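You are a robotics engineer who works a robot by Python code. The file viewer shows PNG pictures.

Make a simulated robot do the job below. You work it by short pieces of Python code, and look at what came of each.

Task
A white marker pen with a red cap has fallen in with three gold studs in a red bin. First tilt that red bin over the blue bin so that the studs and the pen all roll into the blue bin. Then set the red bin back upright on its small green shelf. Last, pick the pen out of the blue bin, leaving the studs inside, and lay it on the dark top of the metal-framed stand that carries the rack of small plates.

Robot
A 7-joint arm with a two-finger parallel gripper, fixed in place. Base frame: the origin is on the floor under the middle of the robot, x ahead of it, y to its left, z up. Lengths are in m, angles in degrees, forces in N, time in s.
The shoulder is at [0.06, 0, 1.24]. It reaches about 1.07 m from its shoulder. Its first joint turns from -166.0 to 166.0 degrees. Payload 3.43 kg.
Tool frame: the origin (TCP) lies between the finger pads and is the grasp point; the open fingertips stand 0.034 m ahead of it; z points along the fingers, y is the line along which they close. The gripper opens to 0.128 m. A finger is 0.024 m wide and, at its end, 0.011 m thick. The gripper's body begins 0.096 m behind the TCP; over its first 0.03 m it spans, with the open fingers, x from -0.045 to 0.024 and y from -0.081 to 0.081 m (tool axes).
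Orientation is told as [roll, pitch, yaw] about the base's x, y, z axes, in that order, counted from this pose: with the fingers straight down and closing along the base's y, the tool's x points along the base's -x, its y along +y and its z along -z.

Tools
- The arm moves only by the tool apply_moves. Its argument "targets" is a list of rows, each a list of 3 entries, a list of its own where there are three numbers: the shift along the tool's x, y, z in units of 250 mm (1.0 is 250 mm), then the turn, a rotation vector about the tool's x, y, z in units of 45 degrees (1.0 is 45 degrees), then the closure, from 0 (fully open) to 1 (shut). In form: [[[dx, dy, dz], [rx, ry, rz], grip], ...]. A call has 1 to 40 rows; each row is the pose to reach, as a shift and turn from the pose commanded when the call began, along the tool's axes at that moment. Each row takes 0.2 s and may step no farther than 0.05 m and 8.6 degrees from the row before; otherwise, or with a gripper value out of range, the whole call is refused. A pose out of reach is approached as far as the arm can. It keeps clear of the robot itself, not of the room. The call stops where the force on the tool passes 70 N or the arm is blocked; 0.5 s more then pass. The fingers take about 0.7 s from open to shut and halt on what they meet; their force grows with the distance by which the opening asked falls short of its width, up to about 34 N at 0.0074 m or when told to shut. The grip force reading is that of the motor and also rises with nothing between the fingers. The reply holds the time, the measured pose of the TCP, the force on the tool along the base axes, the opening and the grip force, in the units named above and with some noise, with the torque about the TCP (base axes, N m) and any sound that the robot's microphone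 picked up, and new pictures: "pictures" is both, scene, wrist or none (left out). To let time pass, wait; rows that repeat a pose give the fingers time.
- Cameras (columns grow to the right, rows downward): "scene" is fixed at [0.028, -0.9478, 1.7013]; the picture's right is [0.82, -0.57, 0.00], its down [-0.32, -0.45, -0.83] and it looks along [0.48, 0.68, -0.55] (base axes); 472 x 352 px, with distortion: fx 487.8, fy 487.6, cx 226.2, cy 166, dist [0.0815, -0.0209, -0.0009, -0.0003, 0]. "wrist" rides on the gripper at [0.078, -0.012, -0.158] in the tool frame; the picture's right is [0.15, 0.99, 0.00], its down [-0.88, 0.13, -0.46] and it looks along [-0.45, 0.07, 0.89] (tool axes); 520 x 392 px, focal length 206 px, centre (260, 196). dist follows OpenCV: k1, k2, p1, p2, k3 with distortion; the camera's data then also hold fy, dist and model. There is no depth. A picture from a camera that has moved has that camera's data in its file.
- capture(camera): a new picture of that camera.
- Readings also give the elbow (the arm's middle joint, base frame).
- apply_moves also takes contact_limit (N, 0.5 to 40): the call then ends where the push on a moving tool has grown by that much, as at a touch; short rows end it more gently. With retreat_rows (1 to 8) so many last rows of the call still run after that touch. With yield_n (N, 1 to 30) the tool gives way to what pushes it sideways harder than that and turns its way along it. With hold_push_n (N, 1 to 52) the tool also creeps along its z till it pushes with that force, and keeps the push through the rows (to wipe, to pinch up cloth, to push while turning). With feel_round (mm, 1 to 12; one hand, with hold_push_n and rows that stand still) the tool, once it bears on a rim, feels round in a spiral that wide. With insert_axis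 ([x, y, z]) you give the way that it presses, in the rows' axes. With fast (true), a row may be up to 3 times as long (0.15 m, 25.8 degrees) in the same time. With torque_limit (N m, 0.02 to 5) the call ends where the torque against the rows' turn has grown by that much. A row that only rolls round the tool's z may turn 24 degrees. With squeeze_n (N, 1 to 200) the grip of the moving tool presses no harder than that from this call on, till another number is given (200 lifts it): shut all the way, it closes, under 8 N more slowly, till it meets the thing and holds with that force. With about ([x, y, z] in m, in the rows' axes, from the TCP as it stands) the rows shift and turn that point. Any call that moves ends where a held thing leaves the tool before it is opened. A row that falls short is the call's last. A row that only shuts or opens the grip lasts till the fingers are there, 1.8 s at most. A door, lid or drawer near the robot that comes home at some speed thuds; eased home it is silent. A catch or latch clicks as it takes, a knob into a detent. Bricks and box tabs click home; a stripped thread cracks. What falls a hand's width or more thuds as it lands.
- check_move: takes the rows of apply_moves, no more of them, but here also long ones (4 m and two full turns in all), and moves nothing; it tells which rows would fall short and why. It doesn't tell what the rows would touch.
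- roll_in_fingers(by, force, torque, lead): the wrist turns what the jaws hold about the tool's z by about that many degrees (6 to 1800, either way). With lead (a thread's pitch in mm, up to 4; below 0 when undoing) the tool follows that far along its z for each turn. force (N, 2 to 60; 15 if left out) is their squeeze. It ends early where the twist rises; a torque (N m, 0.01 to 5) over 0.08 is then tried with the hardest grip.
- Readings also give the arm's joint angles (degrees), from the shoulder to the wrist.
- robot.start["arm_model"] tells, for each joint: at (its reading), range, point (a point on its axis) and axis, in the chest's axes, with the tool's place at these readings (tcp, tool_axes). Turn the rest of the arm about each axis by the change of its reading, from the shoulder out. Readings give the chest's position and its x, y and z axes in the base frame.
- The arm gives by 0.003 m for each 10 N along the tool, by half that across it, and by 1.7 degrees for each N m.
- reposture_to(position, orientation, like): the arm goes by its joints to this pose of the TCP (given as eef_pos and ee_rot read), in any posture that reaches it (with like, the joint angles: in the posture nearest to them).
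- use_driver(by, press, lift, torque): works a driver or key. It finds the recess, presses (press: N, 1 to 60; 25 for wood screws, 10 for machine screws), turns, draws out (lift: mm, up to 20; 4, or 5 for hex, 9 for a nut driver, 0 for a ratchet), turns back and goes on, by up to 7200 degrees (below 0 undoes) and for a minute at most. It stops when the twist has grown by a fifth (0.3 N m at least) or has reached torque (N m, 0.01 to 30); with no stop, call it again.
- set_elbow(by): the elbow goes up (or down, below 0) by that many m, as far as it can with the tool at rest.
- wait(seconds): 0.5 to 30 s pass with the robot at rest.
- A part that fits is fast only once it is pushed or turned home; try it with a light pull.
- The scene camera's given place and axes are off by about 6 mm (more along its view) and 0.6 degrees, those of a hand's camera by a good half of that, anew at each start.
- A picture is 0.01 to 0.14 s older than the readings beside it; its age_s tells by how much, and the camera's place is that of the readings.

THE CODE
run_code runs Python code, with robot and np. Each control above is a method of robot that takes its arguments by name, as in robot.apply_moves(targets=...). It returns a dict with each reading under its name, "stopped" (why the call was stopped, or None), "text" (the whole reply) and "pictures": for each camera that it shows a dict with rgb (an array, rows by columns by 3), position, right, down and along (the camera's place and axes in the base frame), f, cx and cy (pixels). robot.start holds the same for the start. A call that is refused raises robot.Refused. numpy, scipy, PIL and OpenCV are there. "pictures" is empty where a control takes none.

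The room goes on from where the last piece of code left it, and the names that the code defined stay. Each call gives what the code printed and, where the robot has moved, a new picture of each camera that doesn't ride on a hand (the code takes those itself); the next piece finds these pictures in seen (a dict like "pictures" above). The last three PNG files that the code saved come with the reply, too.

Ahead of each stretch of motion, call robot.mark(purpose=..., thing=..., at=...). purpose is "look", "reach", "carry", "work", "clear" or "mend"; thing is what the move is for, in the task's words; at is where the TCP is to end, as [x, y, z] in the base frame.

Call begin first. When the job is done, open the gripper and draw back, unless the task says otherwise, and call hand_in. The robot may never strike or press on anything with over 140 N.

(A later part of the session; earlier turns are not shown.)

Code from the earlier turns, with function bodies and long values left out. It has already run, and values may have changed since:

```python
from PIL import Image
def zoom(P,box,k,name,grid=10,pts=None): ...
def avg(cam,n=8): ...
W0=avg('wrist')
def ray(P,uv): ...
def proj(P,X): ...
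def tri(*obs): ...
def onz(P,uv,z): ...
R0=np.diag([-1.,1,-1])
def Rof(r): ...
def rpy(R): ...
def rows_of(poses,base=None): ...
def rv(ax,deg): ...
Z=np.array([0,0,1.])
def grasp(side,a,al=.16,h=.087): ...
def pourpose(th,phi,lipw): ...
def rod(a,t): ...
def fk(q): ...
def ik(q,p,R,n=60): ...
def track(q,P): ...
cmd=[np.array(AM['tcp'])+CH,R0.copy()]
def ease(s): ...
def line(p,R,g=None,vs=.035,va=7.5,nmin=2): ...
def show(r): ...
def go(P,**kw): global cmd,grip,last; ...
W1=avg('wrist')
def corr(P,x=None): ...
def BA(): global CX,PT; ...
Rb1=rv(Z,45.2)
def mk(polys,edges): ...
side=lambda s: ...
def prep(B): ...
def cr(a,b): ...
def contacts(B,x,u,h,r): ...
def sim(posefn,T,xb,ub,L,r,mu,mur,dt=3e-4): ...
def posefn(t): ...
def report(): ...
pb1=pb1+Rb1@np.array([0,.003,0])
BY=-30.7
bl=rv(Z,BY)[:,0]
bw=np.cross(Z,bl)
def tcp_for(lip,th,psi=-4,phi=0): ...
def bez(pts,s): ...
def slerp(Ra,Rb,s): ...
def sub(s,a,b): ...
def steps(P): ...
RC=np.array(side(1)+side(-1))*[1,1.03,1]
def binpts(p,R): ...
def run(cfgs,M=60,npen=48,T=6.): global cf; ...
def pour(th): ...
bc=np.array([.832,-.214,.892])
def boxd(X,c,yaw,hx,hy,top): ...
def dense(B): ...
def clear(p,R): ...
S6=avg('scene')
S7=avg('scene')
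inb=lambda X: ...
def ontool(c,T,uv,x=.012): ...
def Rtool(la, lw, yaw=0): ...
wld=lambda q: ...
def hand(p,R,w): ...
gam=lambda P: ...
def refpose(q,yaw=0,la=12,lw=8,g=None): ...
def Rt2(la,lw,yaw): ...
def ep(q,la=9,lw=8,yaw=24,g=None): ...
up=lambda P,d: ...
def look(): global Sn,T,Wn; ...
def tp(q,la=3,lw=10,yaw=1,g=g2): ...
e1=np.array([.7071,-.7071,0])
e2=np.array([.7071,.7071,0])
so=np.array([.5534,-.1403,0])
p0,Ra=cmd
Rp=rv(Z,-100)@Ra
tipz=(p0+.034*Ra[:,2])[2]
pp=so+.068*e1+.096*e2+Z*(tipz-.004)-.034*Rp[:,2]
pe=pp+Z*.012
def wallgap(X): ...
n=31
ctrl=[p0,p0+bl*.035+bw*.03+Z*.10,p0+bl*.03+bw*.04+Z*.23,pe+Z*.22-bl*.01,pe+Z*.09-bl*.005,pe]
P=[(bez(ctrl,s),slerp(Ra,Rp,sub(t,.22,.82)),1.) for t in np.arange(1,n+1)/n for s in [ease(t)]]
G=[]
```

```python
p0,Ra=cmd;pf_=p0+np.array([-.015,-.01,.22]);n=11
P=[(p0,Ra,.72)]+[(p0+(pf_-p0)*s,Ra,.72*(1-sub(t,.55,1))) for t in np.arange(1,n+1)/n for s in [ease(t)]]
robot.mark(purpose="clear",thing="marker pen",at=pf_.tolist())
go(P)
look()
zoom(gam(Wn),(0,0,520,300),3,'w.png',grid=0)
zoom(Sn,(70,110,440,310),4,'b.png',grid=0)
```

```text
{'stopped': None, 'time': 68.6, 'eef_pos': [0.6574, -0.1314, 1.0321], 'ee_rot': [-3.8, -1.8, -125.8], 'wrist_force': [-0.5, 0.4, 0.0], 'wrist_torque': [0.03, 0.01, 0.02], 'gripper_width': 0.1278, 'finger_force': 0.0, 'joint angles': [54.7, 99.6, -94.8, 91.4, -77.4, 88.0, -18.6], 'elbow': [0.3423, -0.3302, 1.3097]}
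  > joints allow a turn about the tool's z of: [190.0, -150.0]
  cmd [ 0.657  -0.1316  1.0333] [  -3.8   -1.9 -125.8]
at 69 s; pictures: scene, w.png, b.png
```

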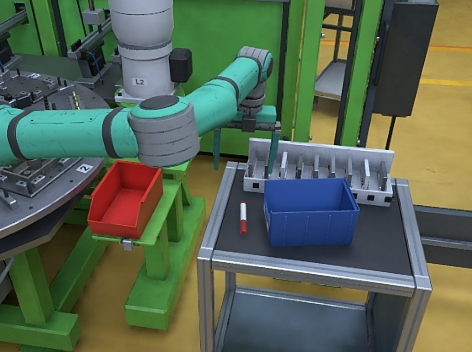

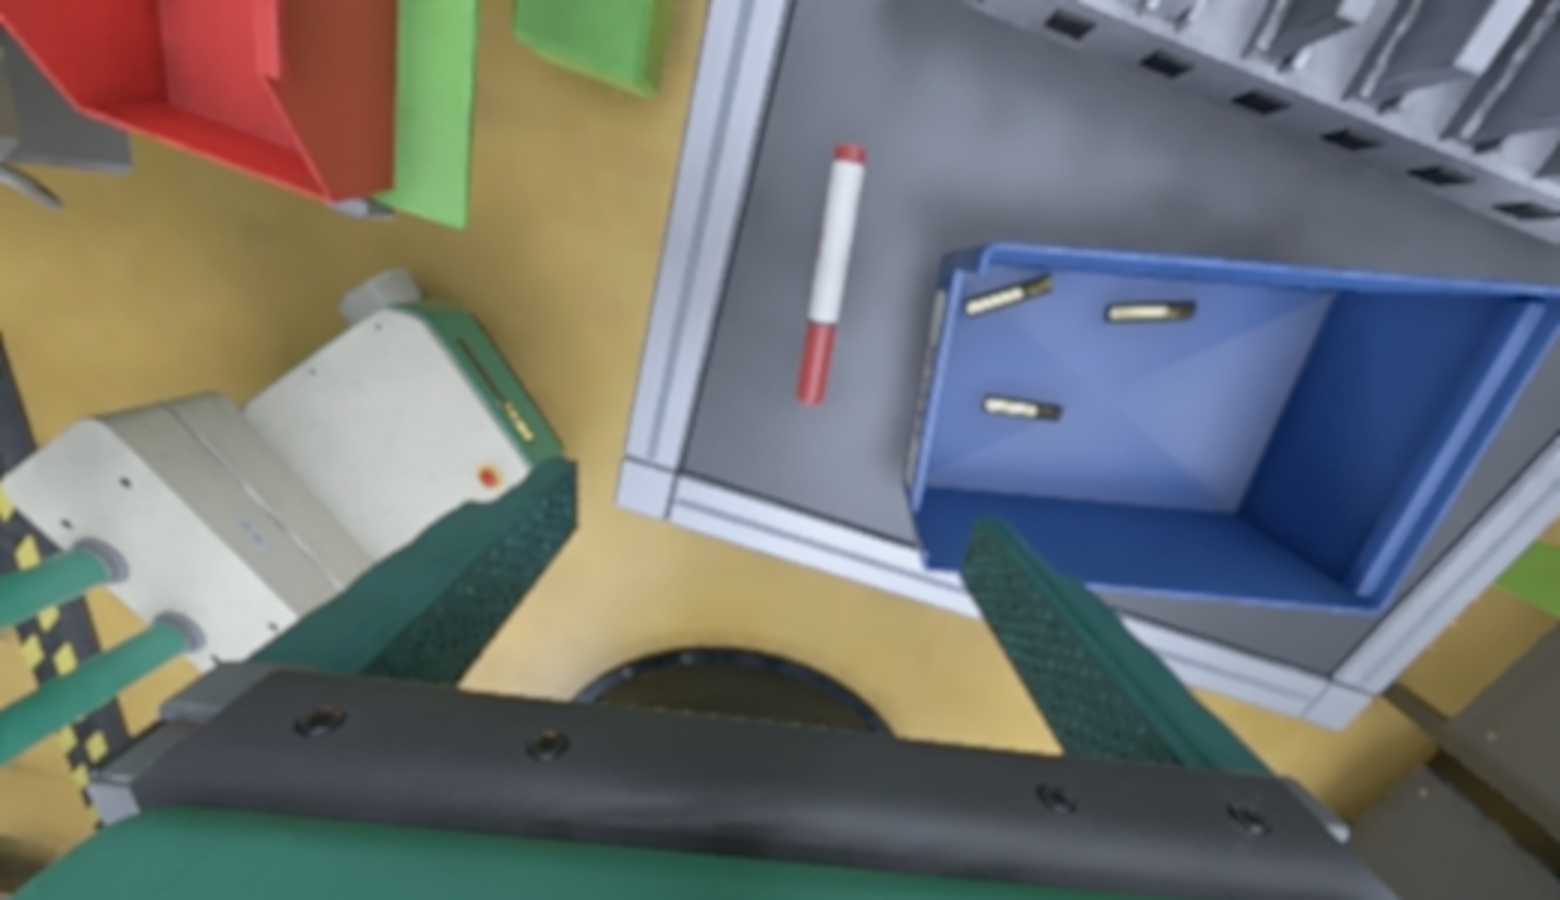

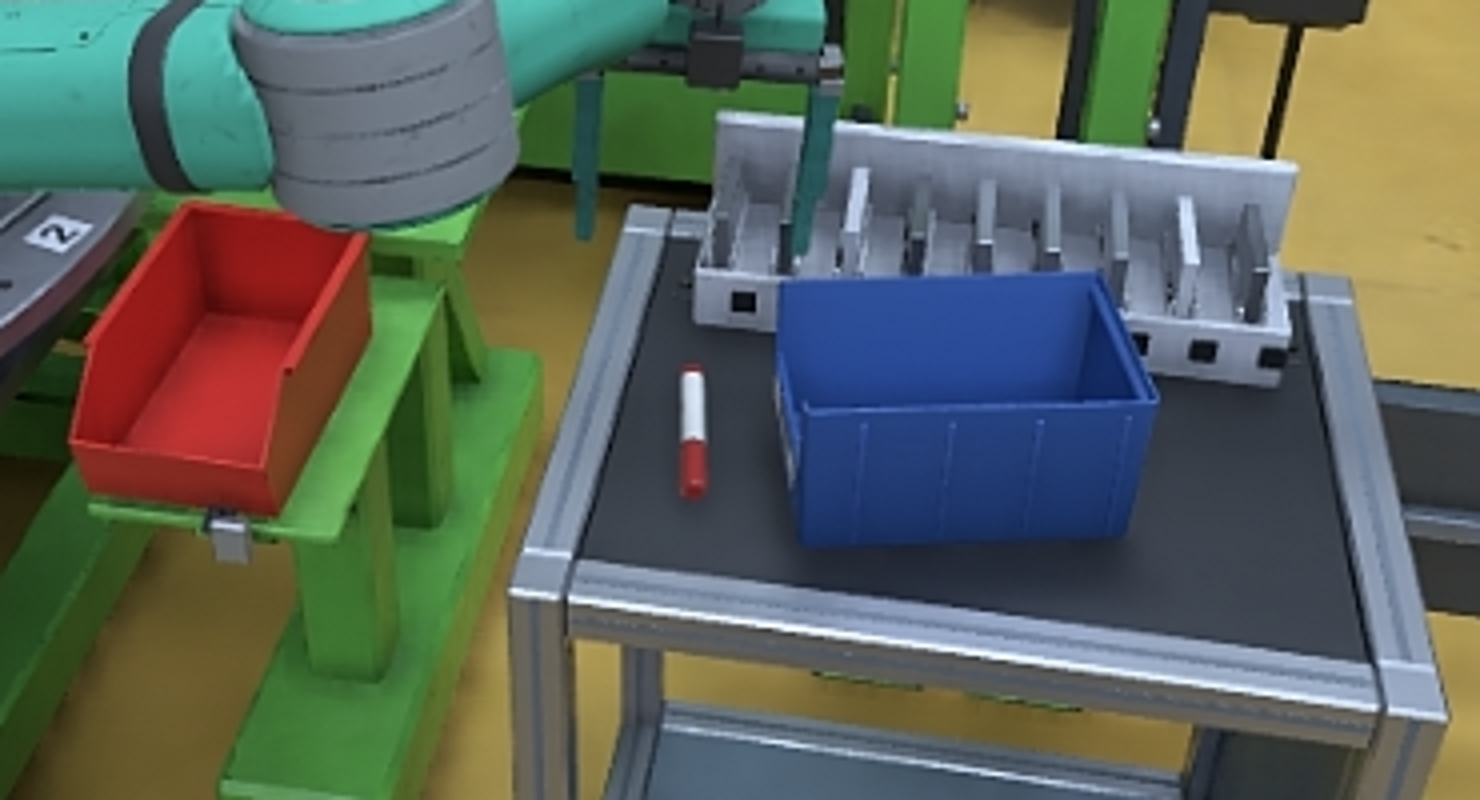

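```python
Image.fromarray(np.hstack([P_['rgb'][140:260,70:200] for P_ in (S6,S7,Sn)])).resize((1560,480),Image.BICUBIC).save('a.png')
zoom(Sn,(70,140,200,260),9,'b.png')
print(np.abs(Sn['rgb'][180:245,85:165].astype(int)-S7['rgb'][180:245,85:165]).mean())
```

```text
0.938974358974359
at 69 s; pictures: a.png, b.png
```

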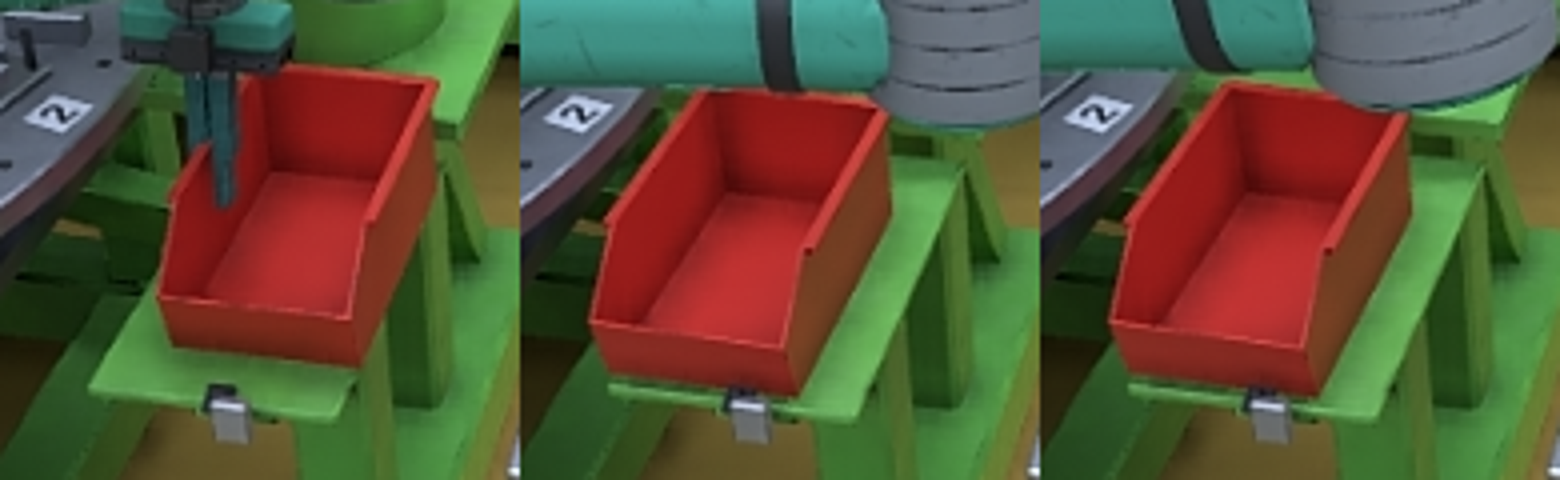

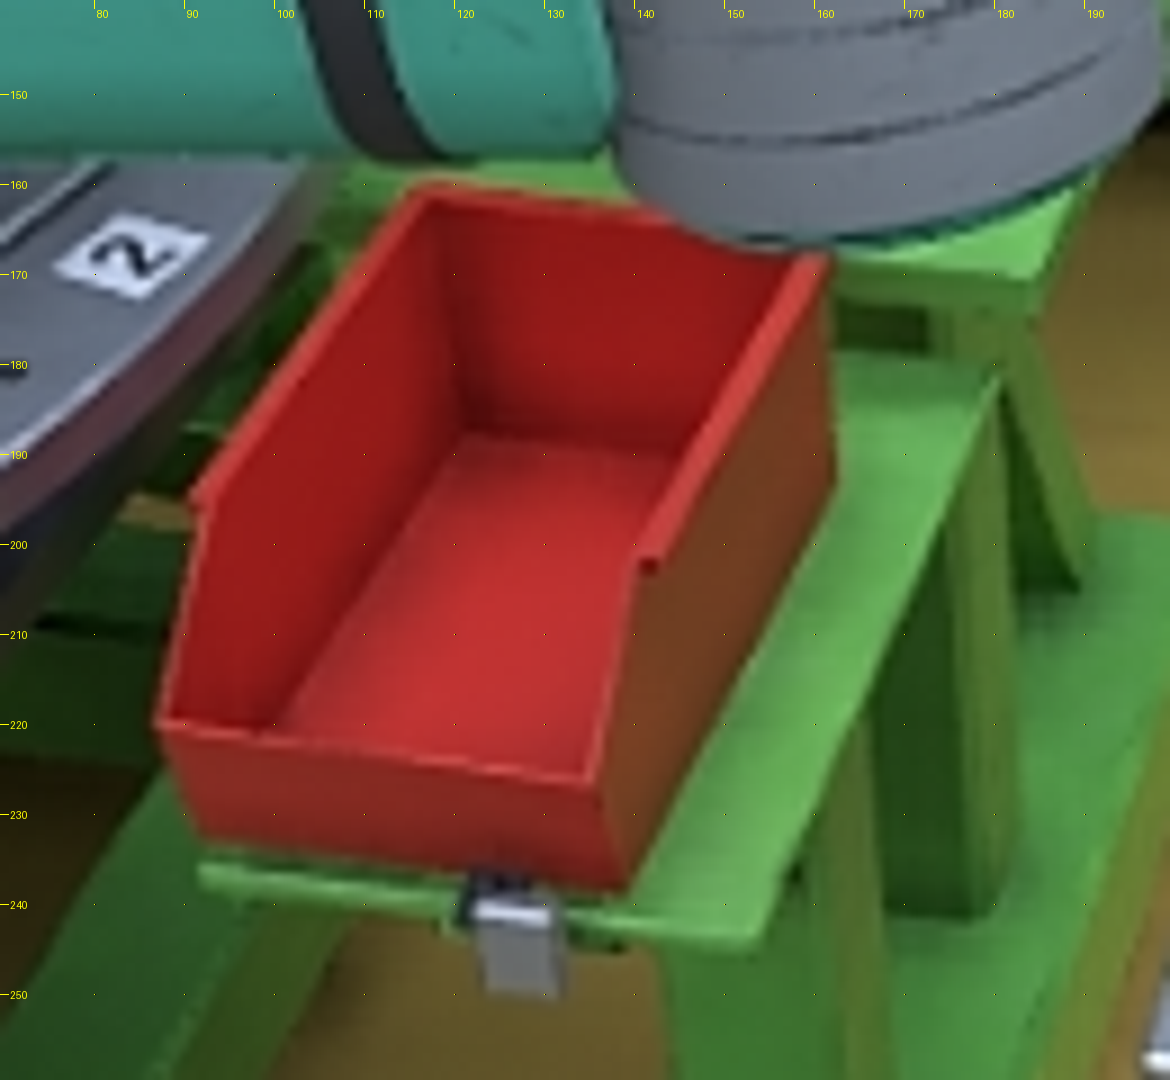

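```python
c=corr(Sn);pbo=pb1-Rb1@np.array([0,.003,0])
for k,uv,uv0,z in [('frontL',(86.7,219.5),(114.7,213.8),.74),('frontR',(135.3,226.5),(162.7,220),.74),('FLbot',(91.3,233),(118.3,226.8),.6755),('FRbot',(139.3,238.7),(165.3,232.3),.6755),('backL in',(117.7,162.2),(139.8,157.8),.792),('rimL',(90.5,194),(117.3,188.5),.792),('rimR',(142.7,201),(169,195.2),.792)]:
    print(k,Rb1.T@(onz(c,uv,z)-pbo),Rb1.T@(onz(c,uv0,z)-pbo))
for k in ['shelfL','shelfR']: print(k,Rb1.T@(PT[k]-pbo))
print('table edge',[ (Rb1.T@(onz(corr(W0),uv,.818)-pbo))[:2] for uv in [(213,75),(236,125),(252,150),(270,171)]])
print('table edge',[ (Rb1.T@(onz(corr(W1),uv,.818)-pbo))[:2] for uv in [(162,0),(174,80),(178,150),(173,220)]])
print(tri((c,(135.3,226.5)),(corr(Wn),(110,66.5))),tri((c,(86.7,219.5)),(corr(Wn),(25.5,36))),tri((c,(139.3,238.7)),(corr(Wn),(130.5,63))))
```

```text
frontL [-0.0393  0.1499  0.064 ] [0.0013 0.0766 0.064 ]
frontR [-0.0444 -0.0052  0.064 ] [-0.001  -0.0774  0.064 ]
FLbot [-0.028   0.1498 -0.0005] [ 0.0146  0.0777 -0.0005]
FRbot [-0.0271 -0.0058 -0.0005] [ 0.0156 -0.0767 -0.0005]
backL in [0.205  0.1365 0.116 ] [0.2451 0.072  0.116 ]
rimL [0.0204 0.1551 0.116 ] [0.0622 0.0847 0.116 ]
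rimR [ 0.0154 -0.0133  0.116 ] [ 0.0578 -0.0839  0.116 ]
shelfL [-0.0414  0.1444  0.0003]
shelfR [-0.0421 -0.0551 -0.0003]
table edge [array([-0.0115,  0.2112]), array([0.1006, 0.184 ]), array([0.1731, 0.1774]), array([0.2482, 0.1812])]
table edge [array([0.2709, 0.1794]), array([0.2135, 0.1749]), array([0.138 , 0.1768]), array([0.017 , 0.1938])]
(array([0.4365, 0.1044, 0.74  ]), [0.0005, 0.0005]) (array([0.3299, 0.2147, 0.7411]), [0.0005, 0.0005]) (array([0.4467, 0.1104, 0.6812]), [0.0005, 0.0005])
at 69 s; pictures: none, as the robot has not moved
```

```python
rw=lambda a,l,z:np.r_[(pbo+Rb1@np.array([a,l,0]))[:2],z]
Rm=rv(Z,45.2-90)@R0
pa=rw(.108,.016,.865);pend=rw(.158,-.040,.745)
p0,Ra=cmd;n=20
P=[(bez([p0,pa+Z*.16+np.array([.02,-.05,0]),pa],s),slerp(Ra,Rm,sub(t,0,.85)),0.) for t in np.arange(1,n+1)/n for s in [ease(t)]]
print(steps(P))
t=robot.check_move(targets=rows_of(P+[(rw(.108,.016,.745),Rm,0),(pend,Rm,0)]))['text'];print(t);assert 'every row' in t
robot.mark(purpose="mend",thing="red bin",at=pend.tolist())
go(P)
look()
zoom(gam(Wn),(0,0,520,392),2,'w.png',grid=20,pts=proj(corr(Wn),[rw(.108+s*.081,.016+x,.792) for s in (1,-1) for x in (.012,-.012)]))
zoom(Sn,(60,100,200,260),5,'b.png',grid=0)
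```

```text
(np.float64(0.034685632365572976), np.float64(7.1524818640962184))
every row is in reach
{'stopped': None, 'time': 72.9, 'eef_pos': [0.5266, 0.2274, 0.864], 'ee_rot': [0.0, 0.2, -44.6], 'wrist_force': [0.0, -0.1, 0.2], 'wrist_torque': [-0.04, 0.01, -0.01], 'gripper_width': 0.1278, 'finger_force': 0.0, 'joint angles': [24.7, 87.0, -105.0, 110.9, -98.2, 77.1, -47.9], 'elbow': [0.4723, -0.1436, 1.2062]}
  > joints allow a turn about the tool's z of: [230.0, -120.0]
  cmd [0.5289 0.2269 0.865 ] [  0.    0.  -44.8]
at 73 s; pictures: scene, w.png, b.png
```

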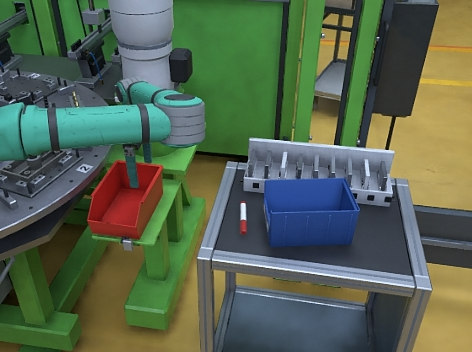

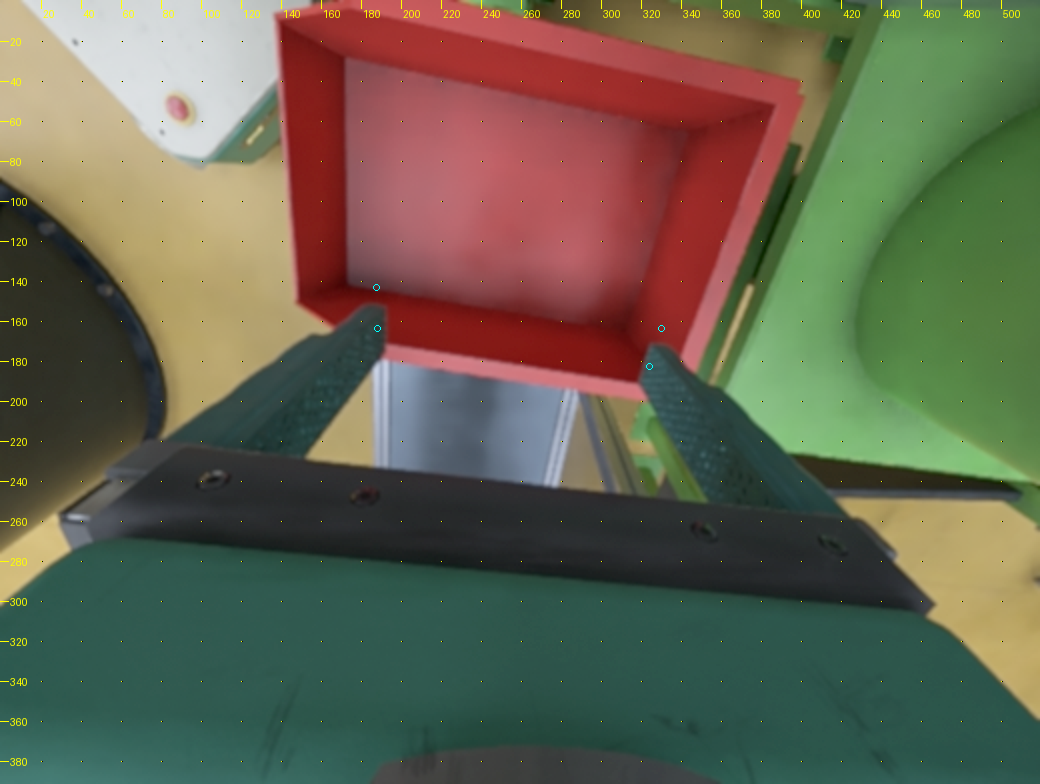

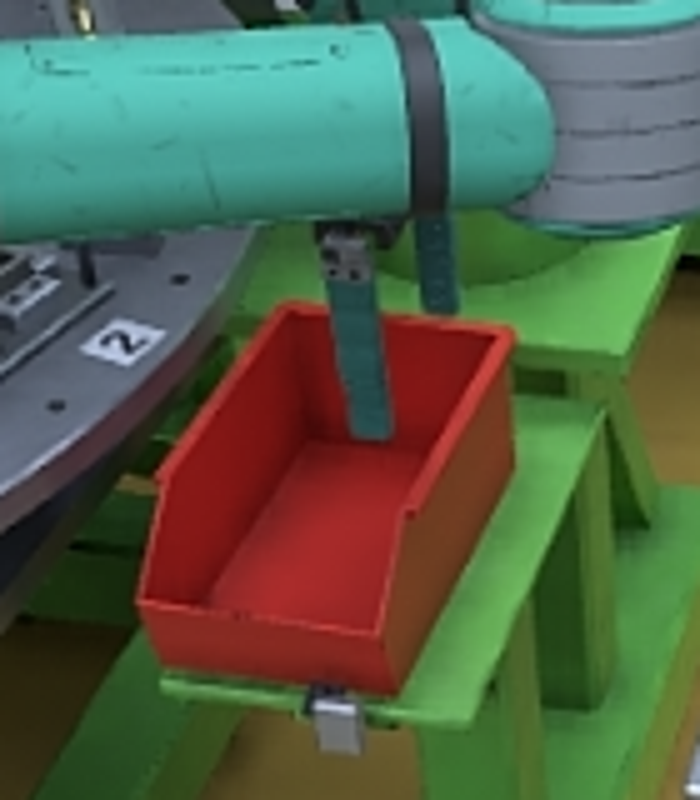

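```python
robot.mark(purpose="mend",thing="red bin",at=pend.tolist())
r=go(line(rw(.108,.016,.745),Rm,0.,vs=.03))
if not r['stopped']: r=go(line(pend,Rm,0.,vs=.015),contact_limit=9)
look()
zoom(gam(Wn),(0,0,520,392),2,'w.png',grid=0)
zoom(Sn,(60,100,200,260),5,'b.png',grid=0)
```

```text
{'stopped': None, 'time': 74.6, 'eef_pos': [0.5258, 0.227, 0.7425], 'ee_rot': [-0.1, 0.1, -44.7], 'wrist_force': [0.2, 0.8, -0.5], 'wrist_torque': [0.0, 0.0, -0.02], 'gripper_width': 0.1278, 'finger_force': 0.1, 'joint angles': [22.8, 77.9, -113.3, 103.1, -107.9, 70.8, -49.5], 'elbow': [0.4654, -0.1322, 1.1331]}
  > joints allow a turn about the tool's z of: [250.0, -120.0]
  cmd [0.5289 0.2269 0.745 ] [  0.    0.  -44.8]
{'stopped': None, 'time': 78.2, 'eef_pos': [0.602, 0.2222, 0.7436], 'ee_rot': [-0.1, 0.1, -44.7], 'wrist_force': [-0.7, -0.5, -0.4], 'wrist_torque': [-0.02, 0.01, 0.02], 'gripper_width': 0.128, 'finger_force': 0.1, 'joint angles': [20.5, 78.4, -111.1, 90.6, -102.7, 69.5, -60.8], 'elbow': [0.4713, -0.1109, 1.1383]}
  > joints allow a turn about the tool's z of: [270.0, -110.0]
  cmd [0.6039 0.2229 0.745 ] [  0.    0.  -44.8]
at 78 s; pictures: scene, w.png, b.png
```

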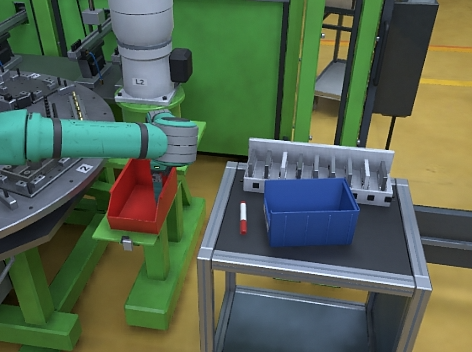

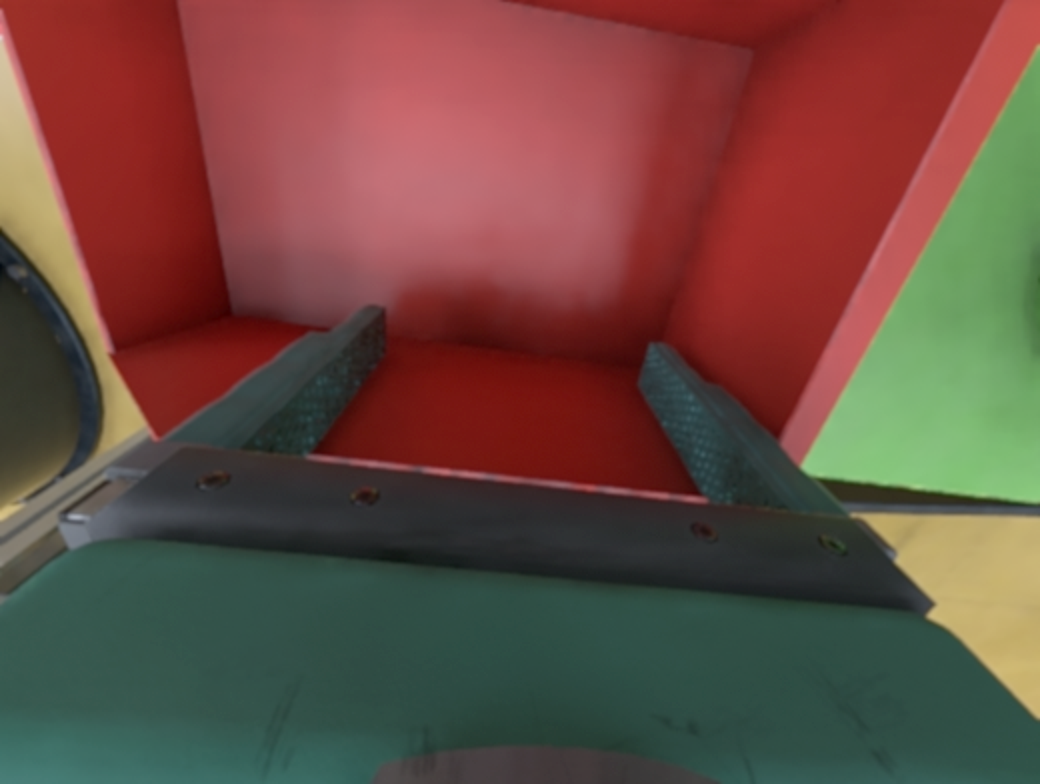

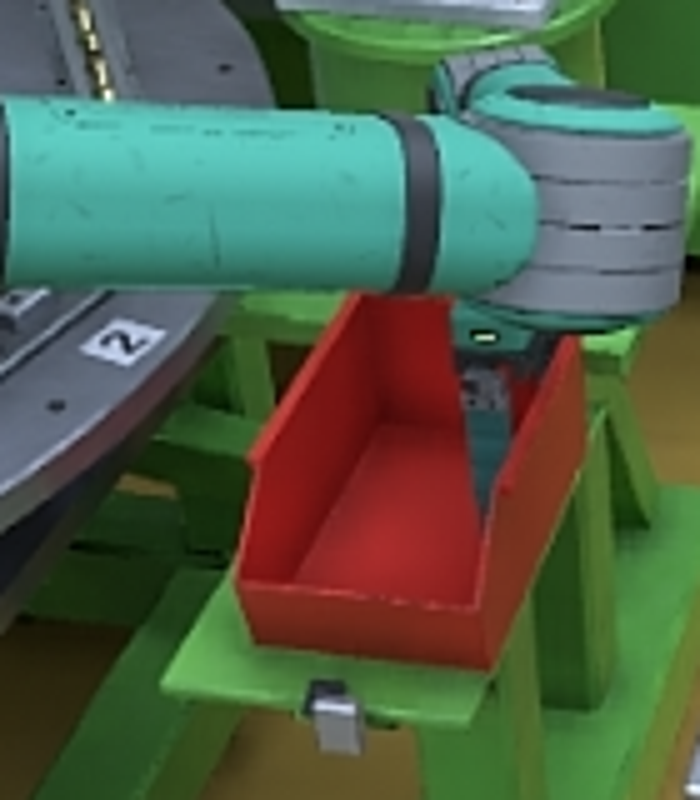

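```python
p0,Ra=cmd;pf_=rw(.11,-.03,1.02);n=15
P=[(bez([p0,rw(.125,-.007,.765),rw(.125,-.01,.85),pf_],s),Ra,0.) for s in ease(np.arange(1,n+1)/n)]
robot.mark(purpose="clear",thing="red bin",at=pf_.tolist())
go(P)
Sprev=Sn
look()
zoom(gam(Wn),(0,0,520,392),2,'w.png',grid=0)
zoom(Sn,(70,110,440,310),4,'b.png',grid=0)
zoom(Sn,(85,140,205,260),8,'a.png',pts=proj(corr(Sn),pbo+(RC+[0,.022,0])@Rb1.T))
```

```text
{'stopped': None, 'time': 81.6, 'eef_pos': [0.5621, 0.1957, 1.0178], 'ee_rot': [-0.1, 0.2, -44.7], 'wrist_force': [0.0, 0.6, 0.3], 'wrist_torque': [0.01, 0.01, 0.0], 'gripper_width': 0.1275, 'finger_force': 0.0, 'joint angles': [29.4, 98.3, -92.7, 109.8, -83.1, 84.6, -55.3], 'elbow': [0.4524, -0.1757, 1.2996]}
  > joints allow a turn about the tool's z of: [230.0, -110.0]
  cmd [0.563  0.1959 1.02  ] [  0.    0.  -44.8]
at 82 s; pictures: scene, w.png, b.png, a.png
```

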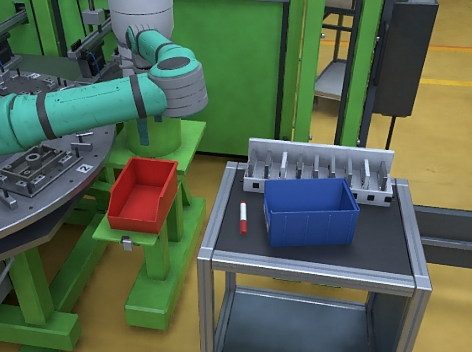

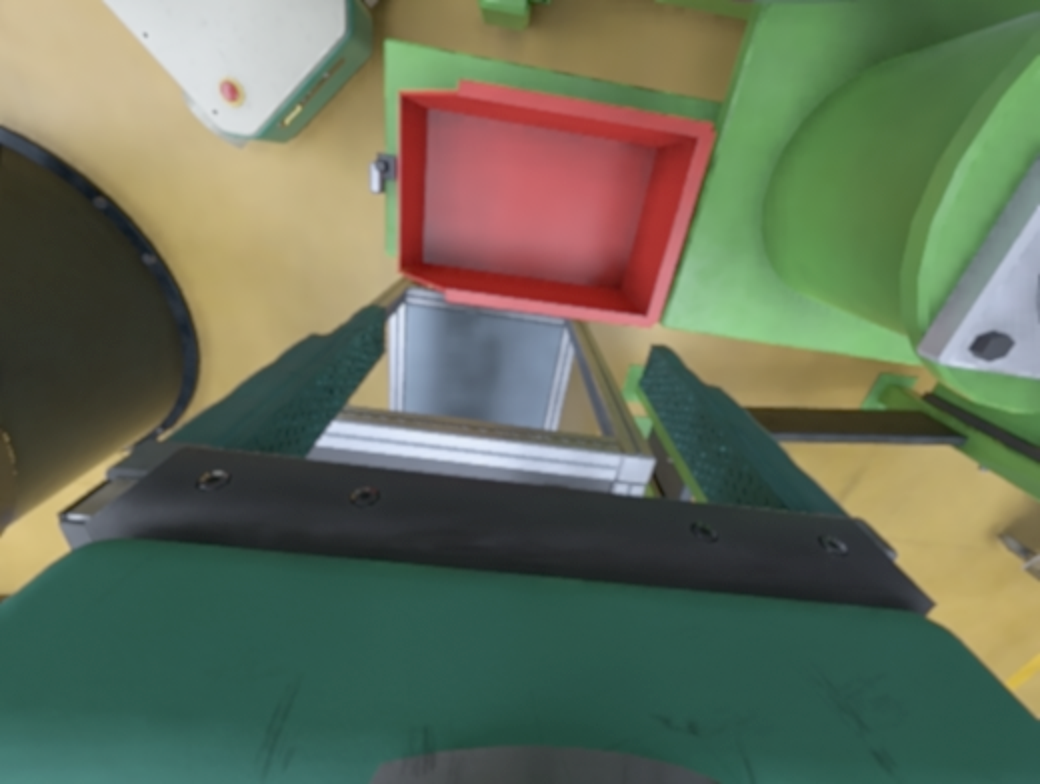

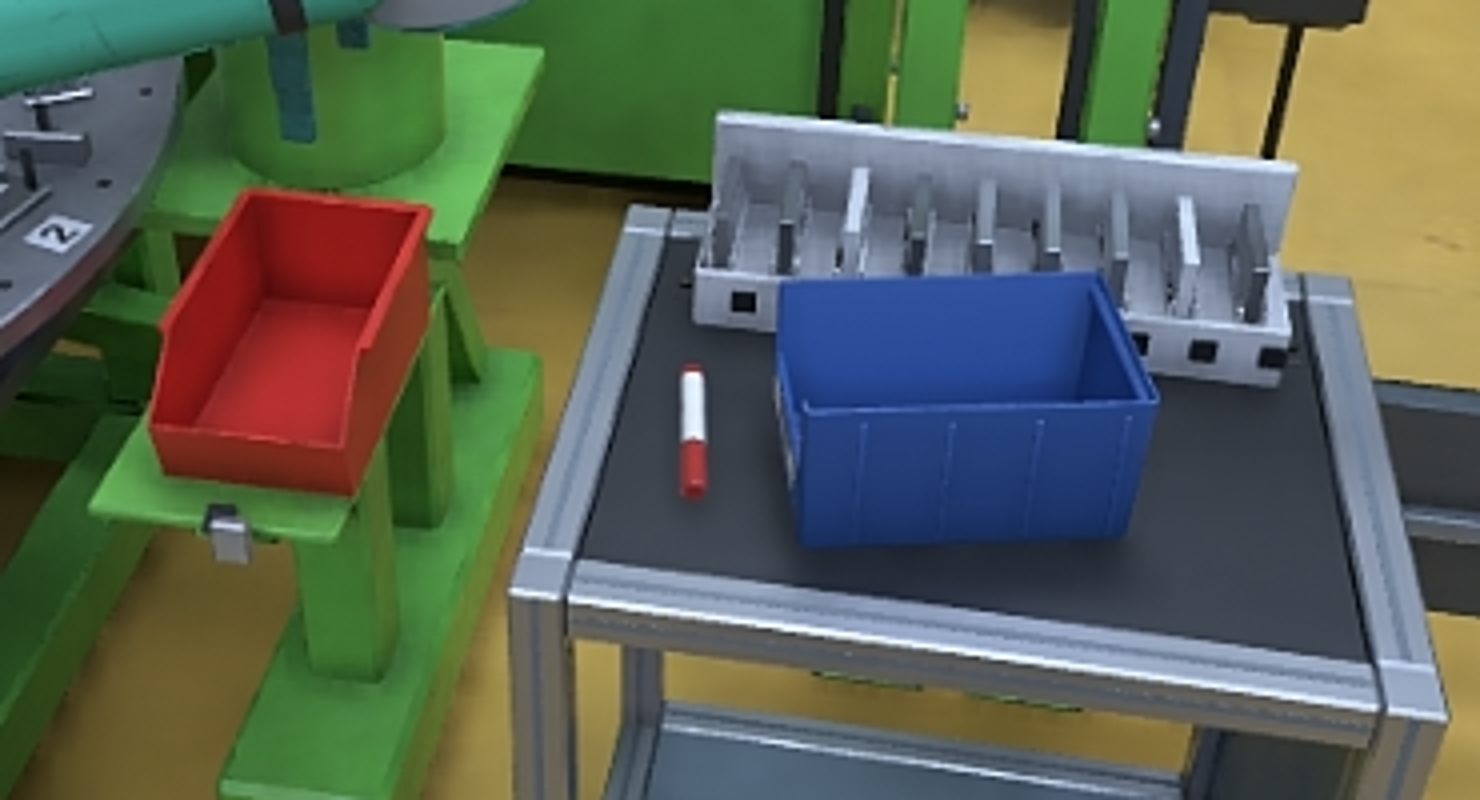

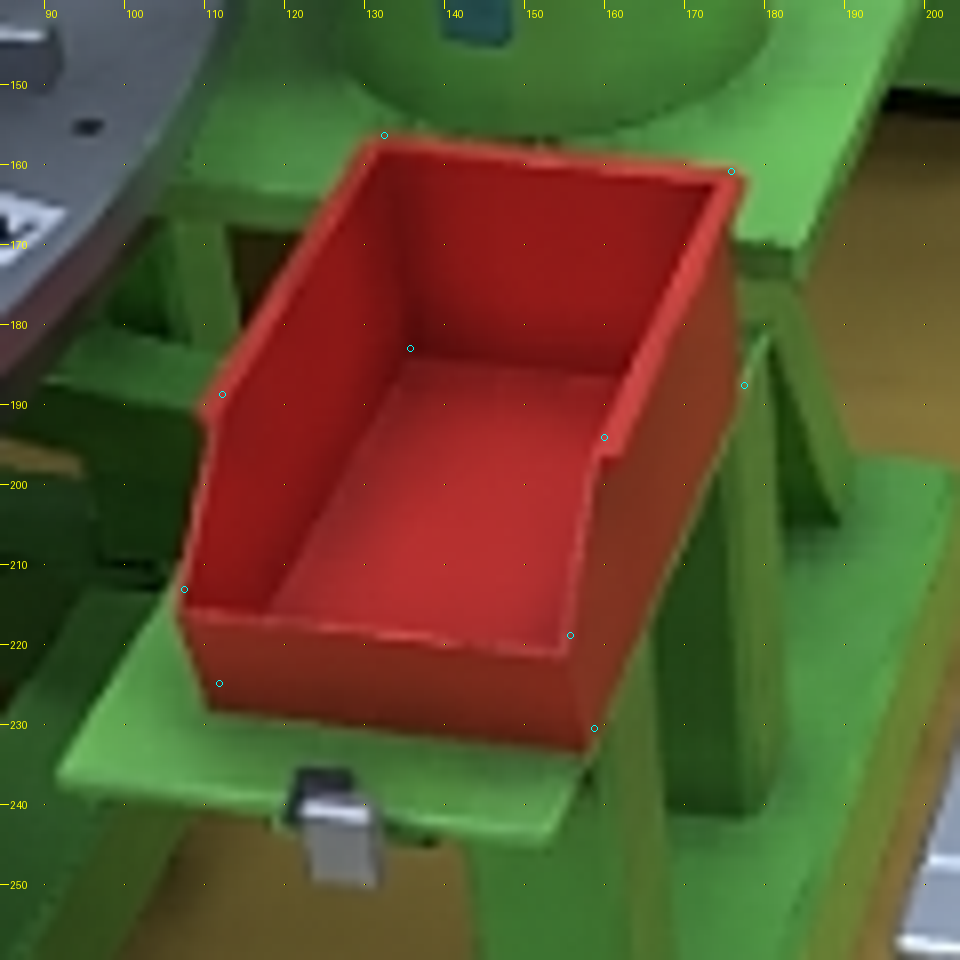

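Request:
hand_in()

```text
Handed in.
```

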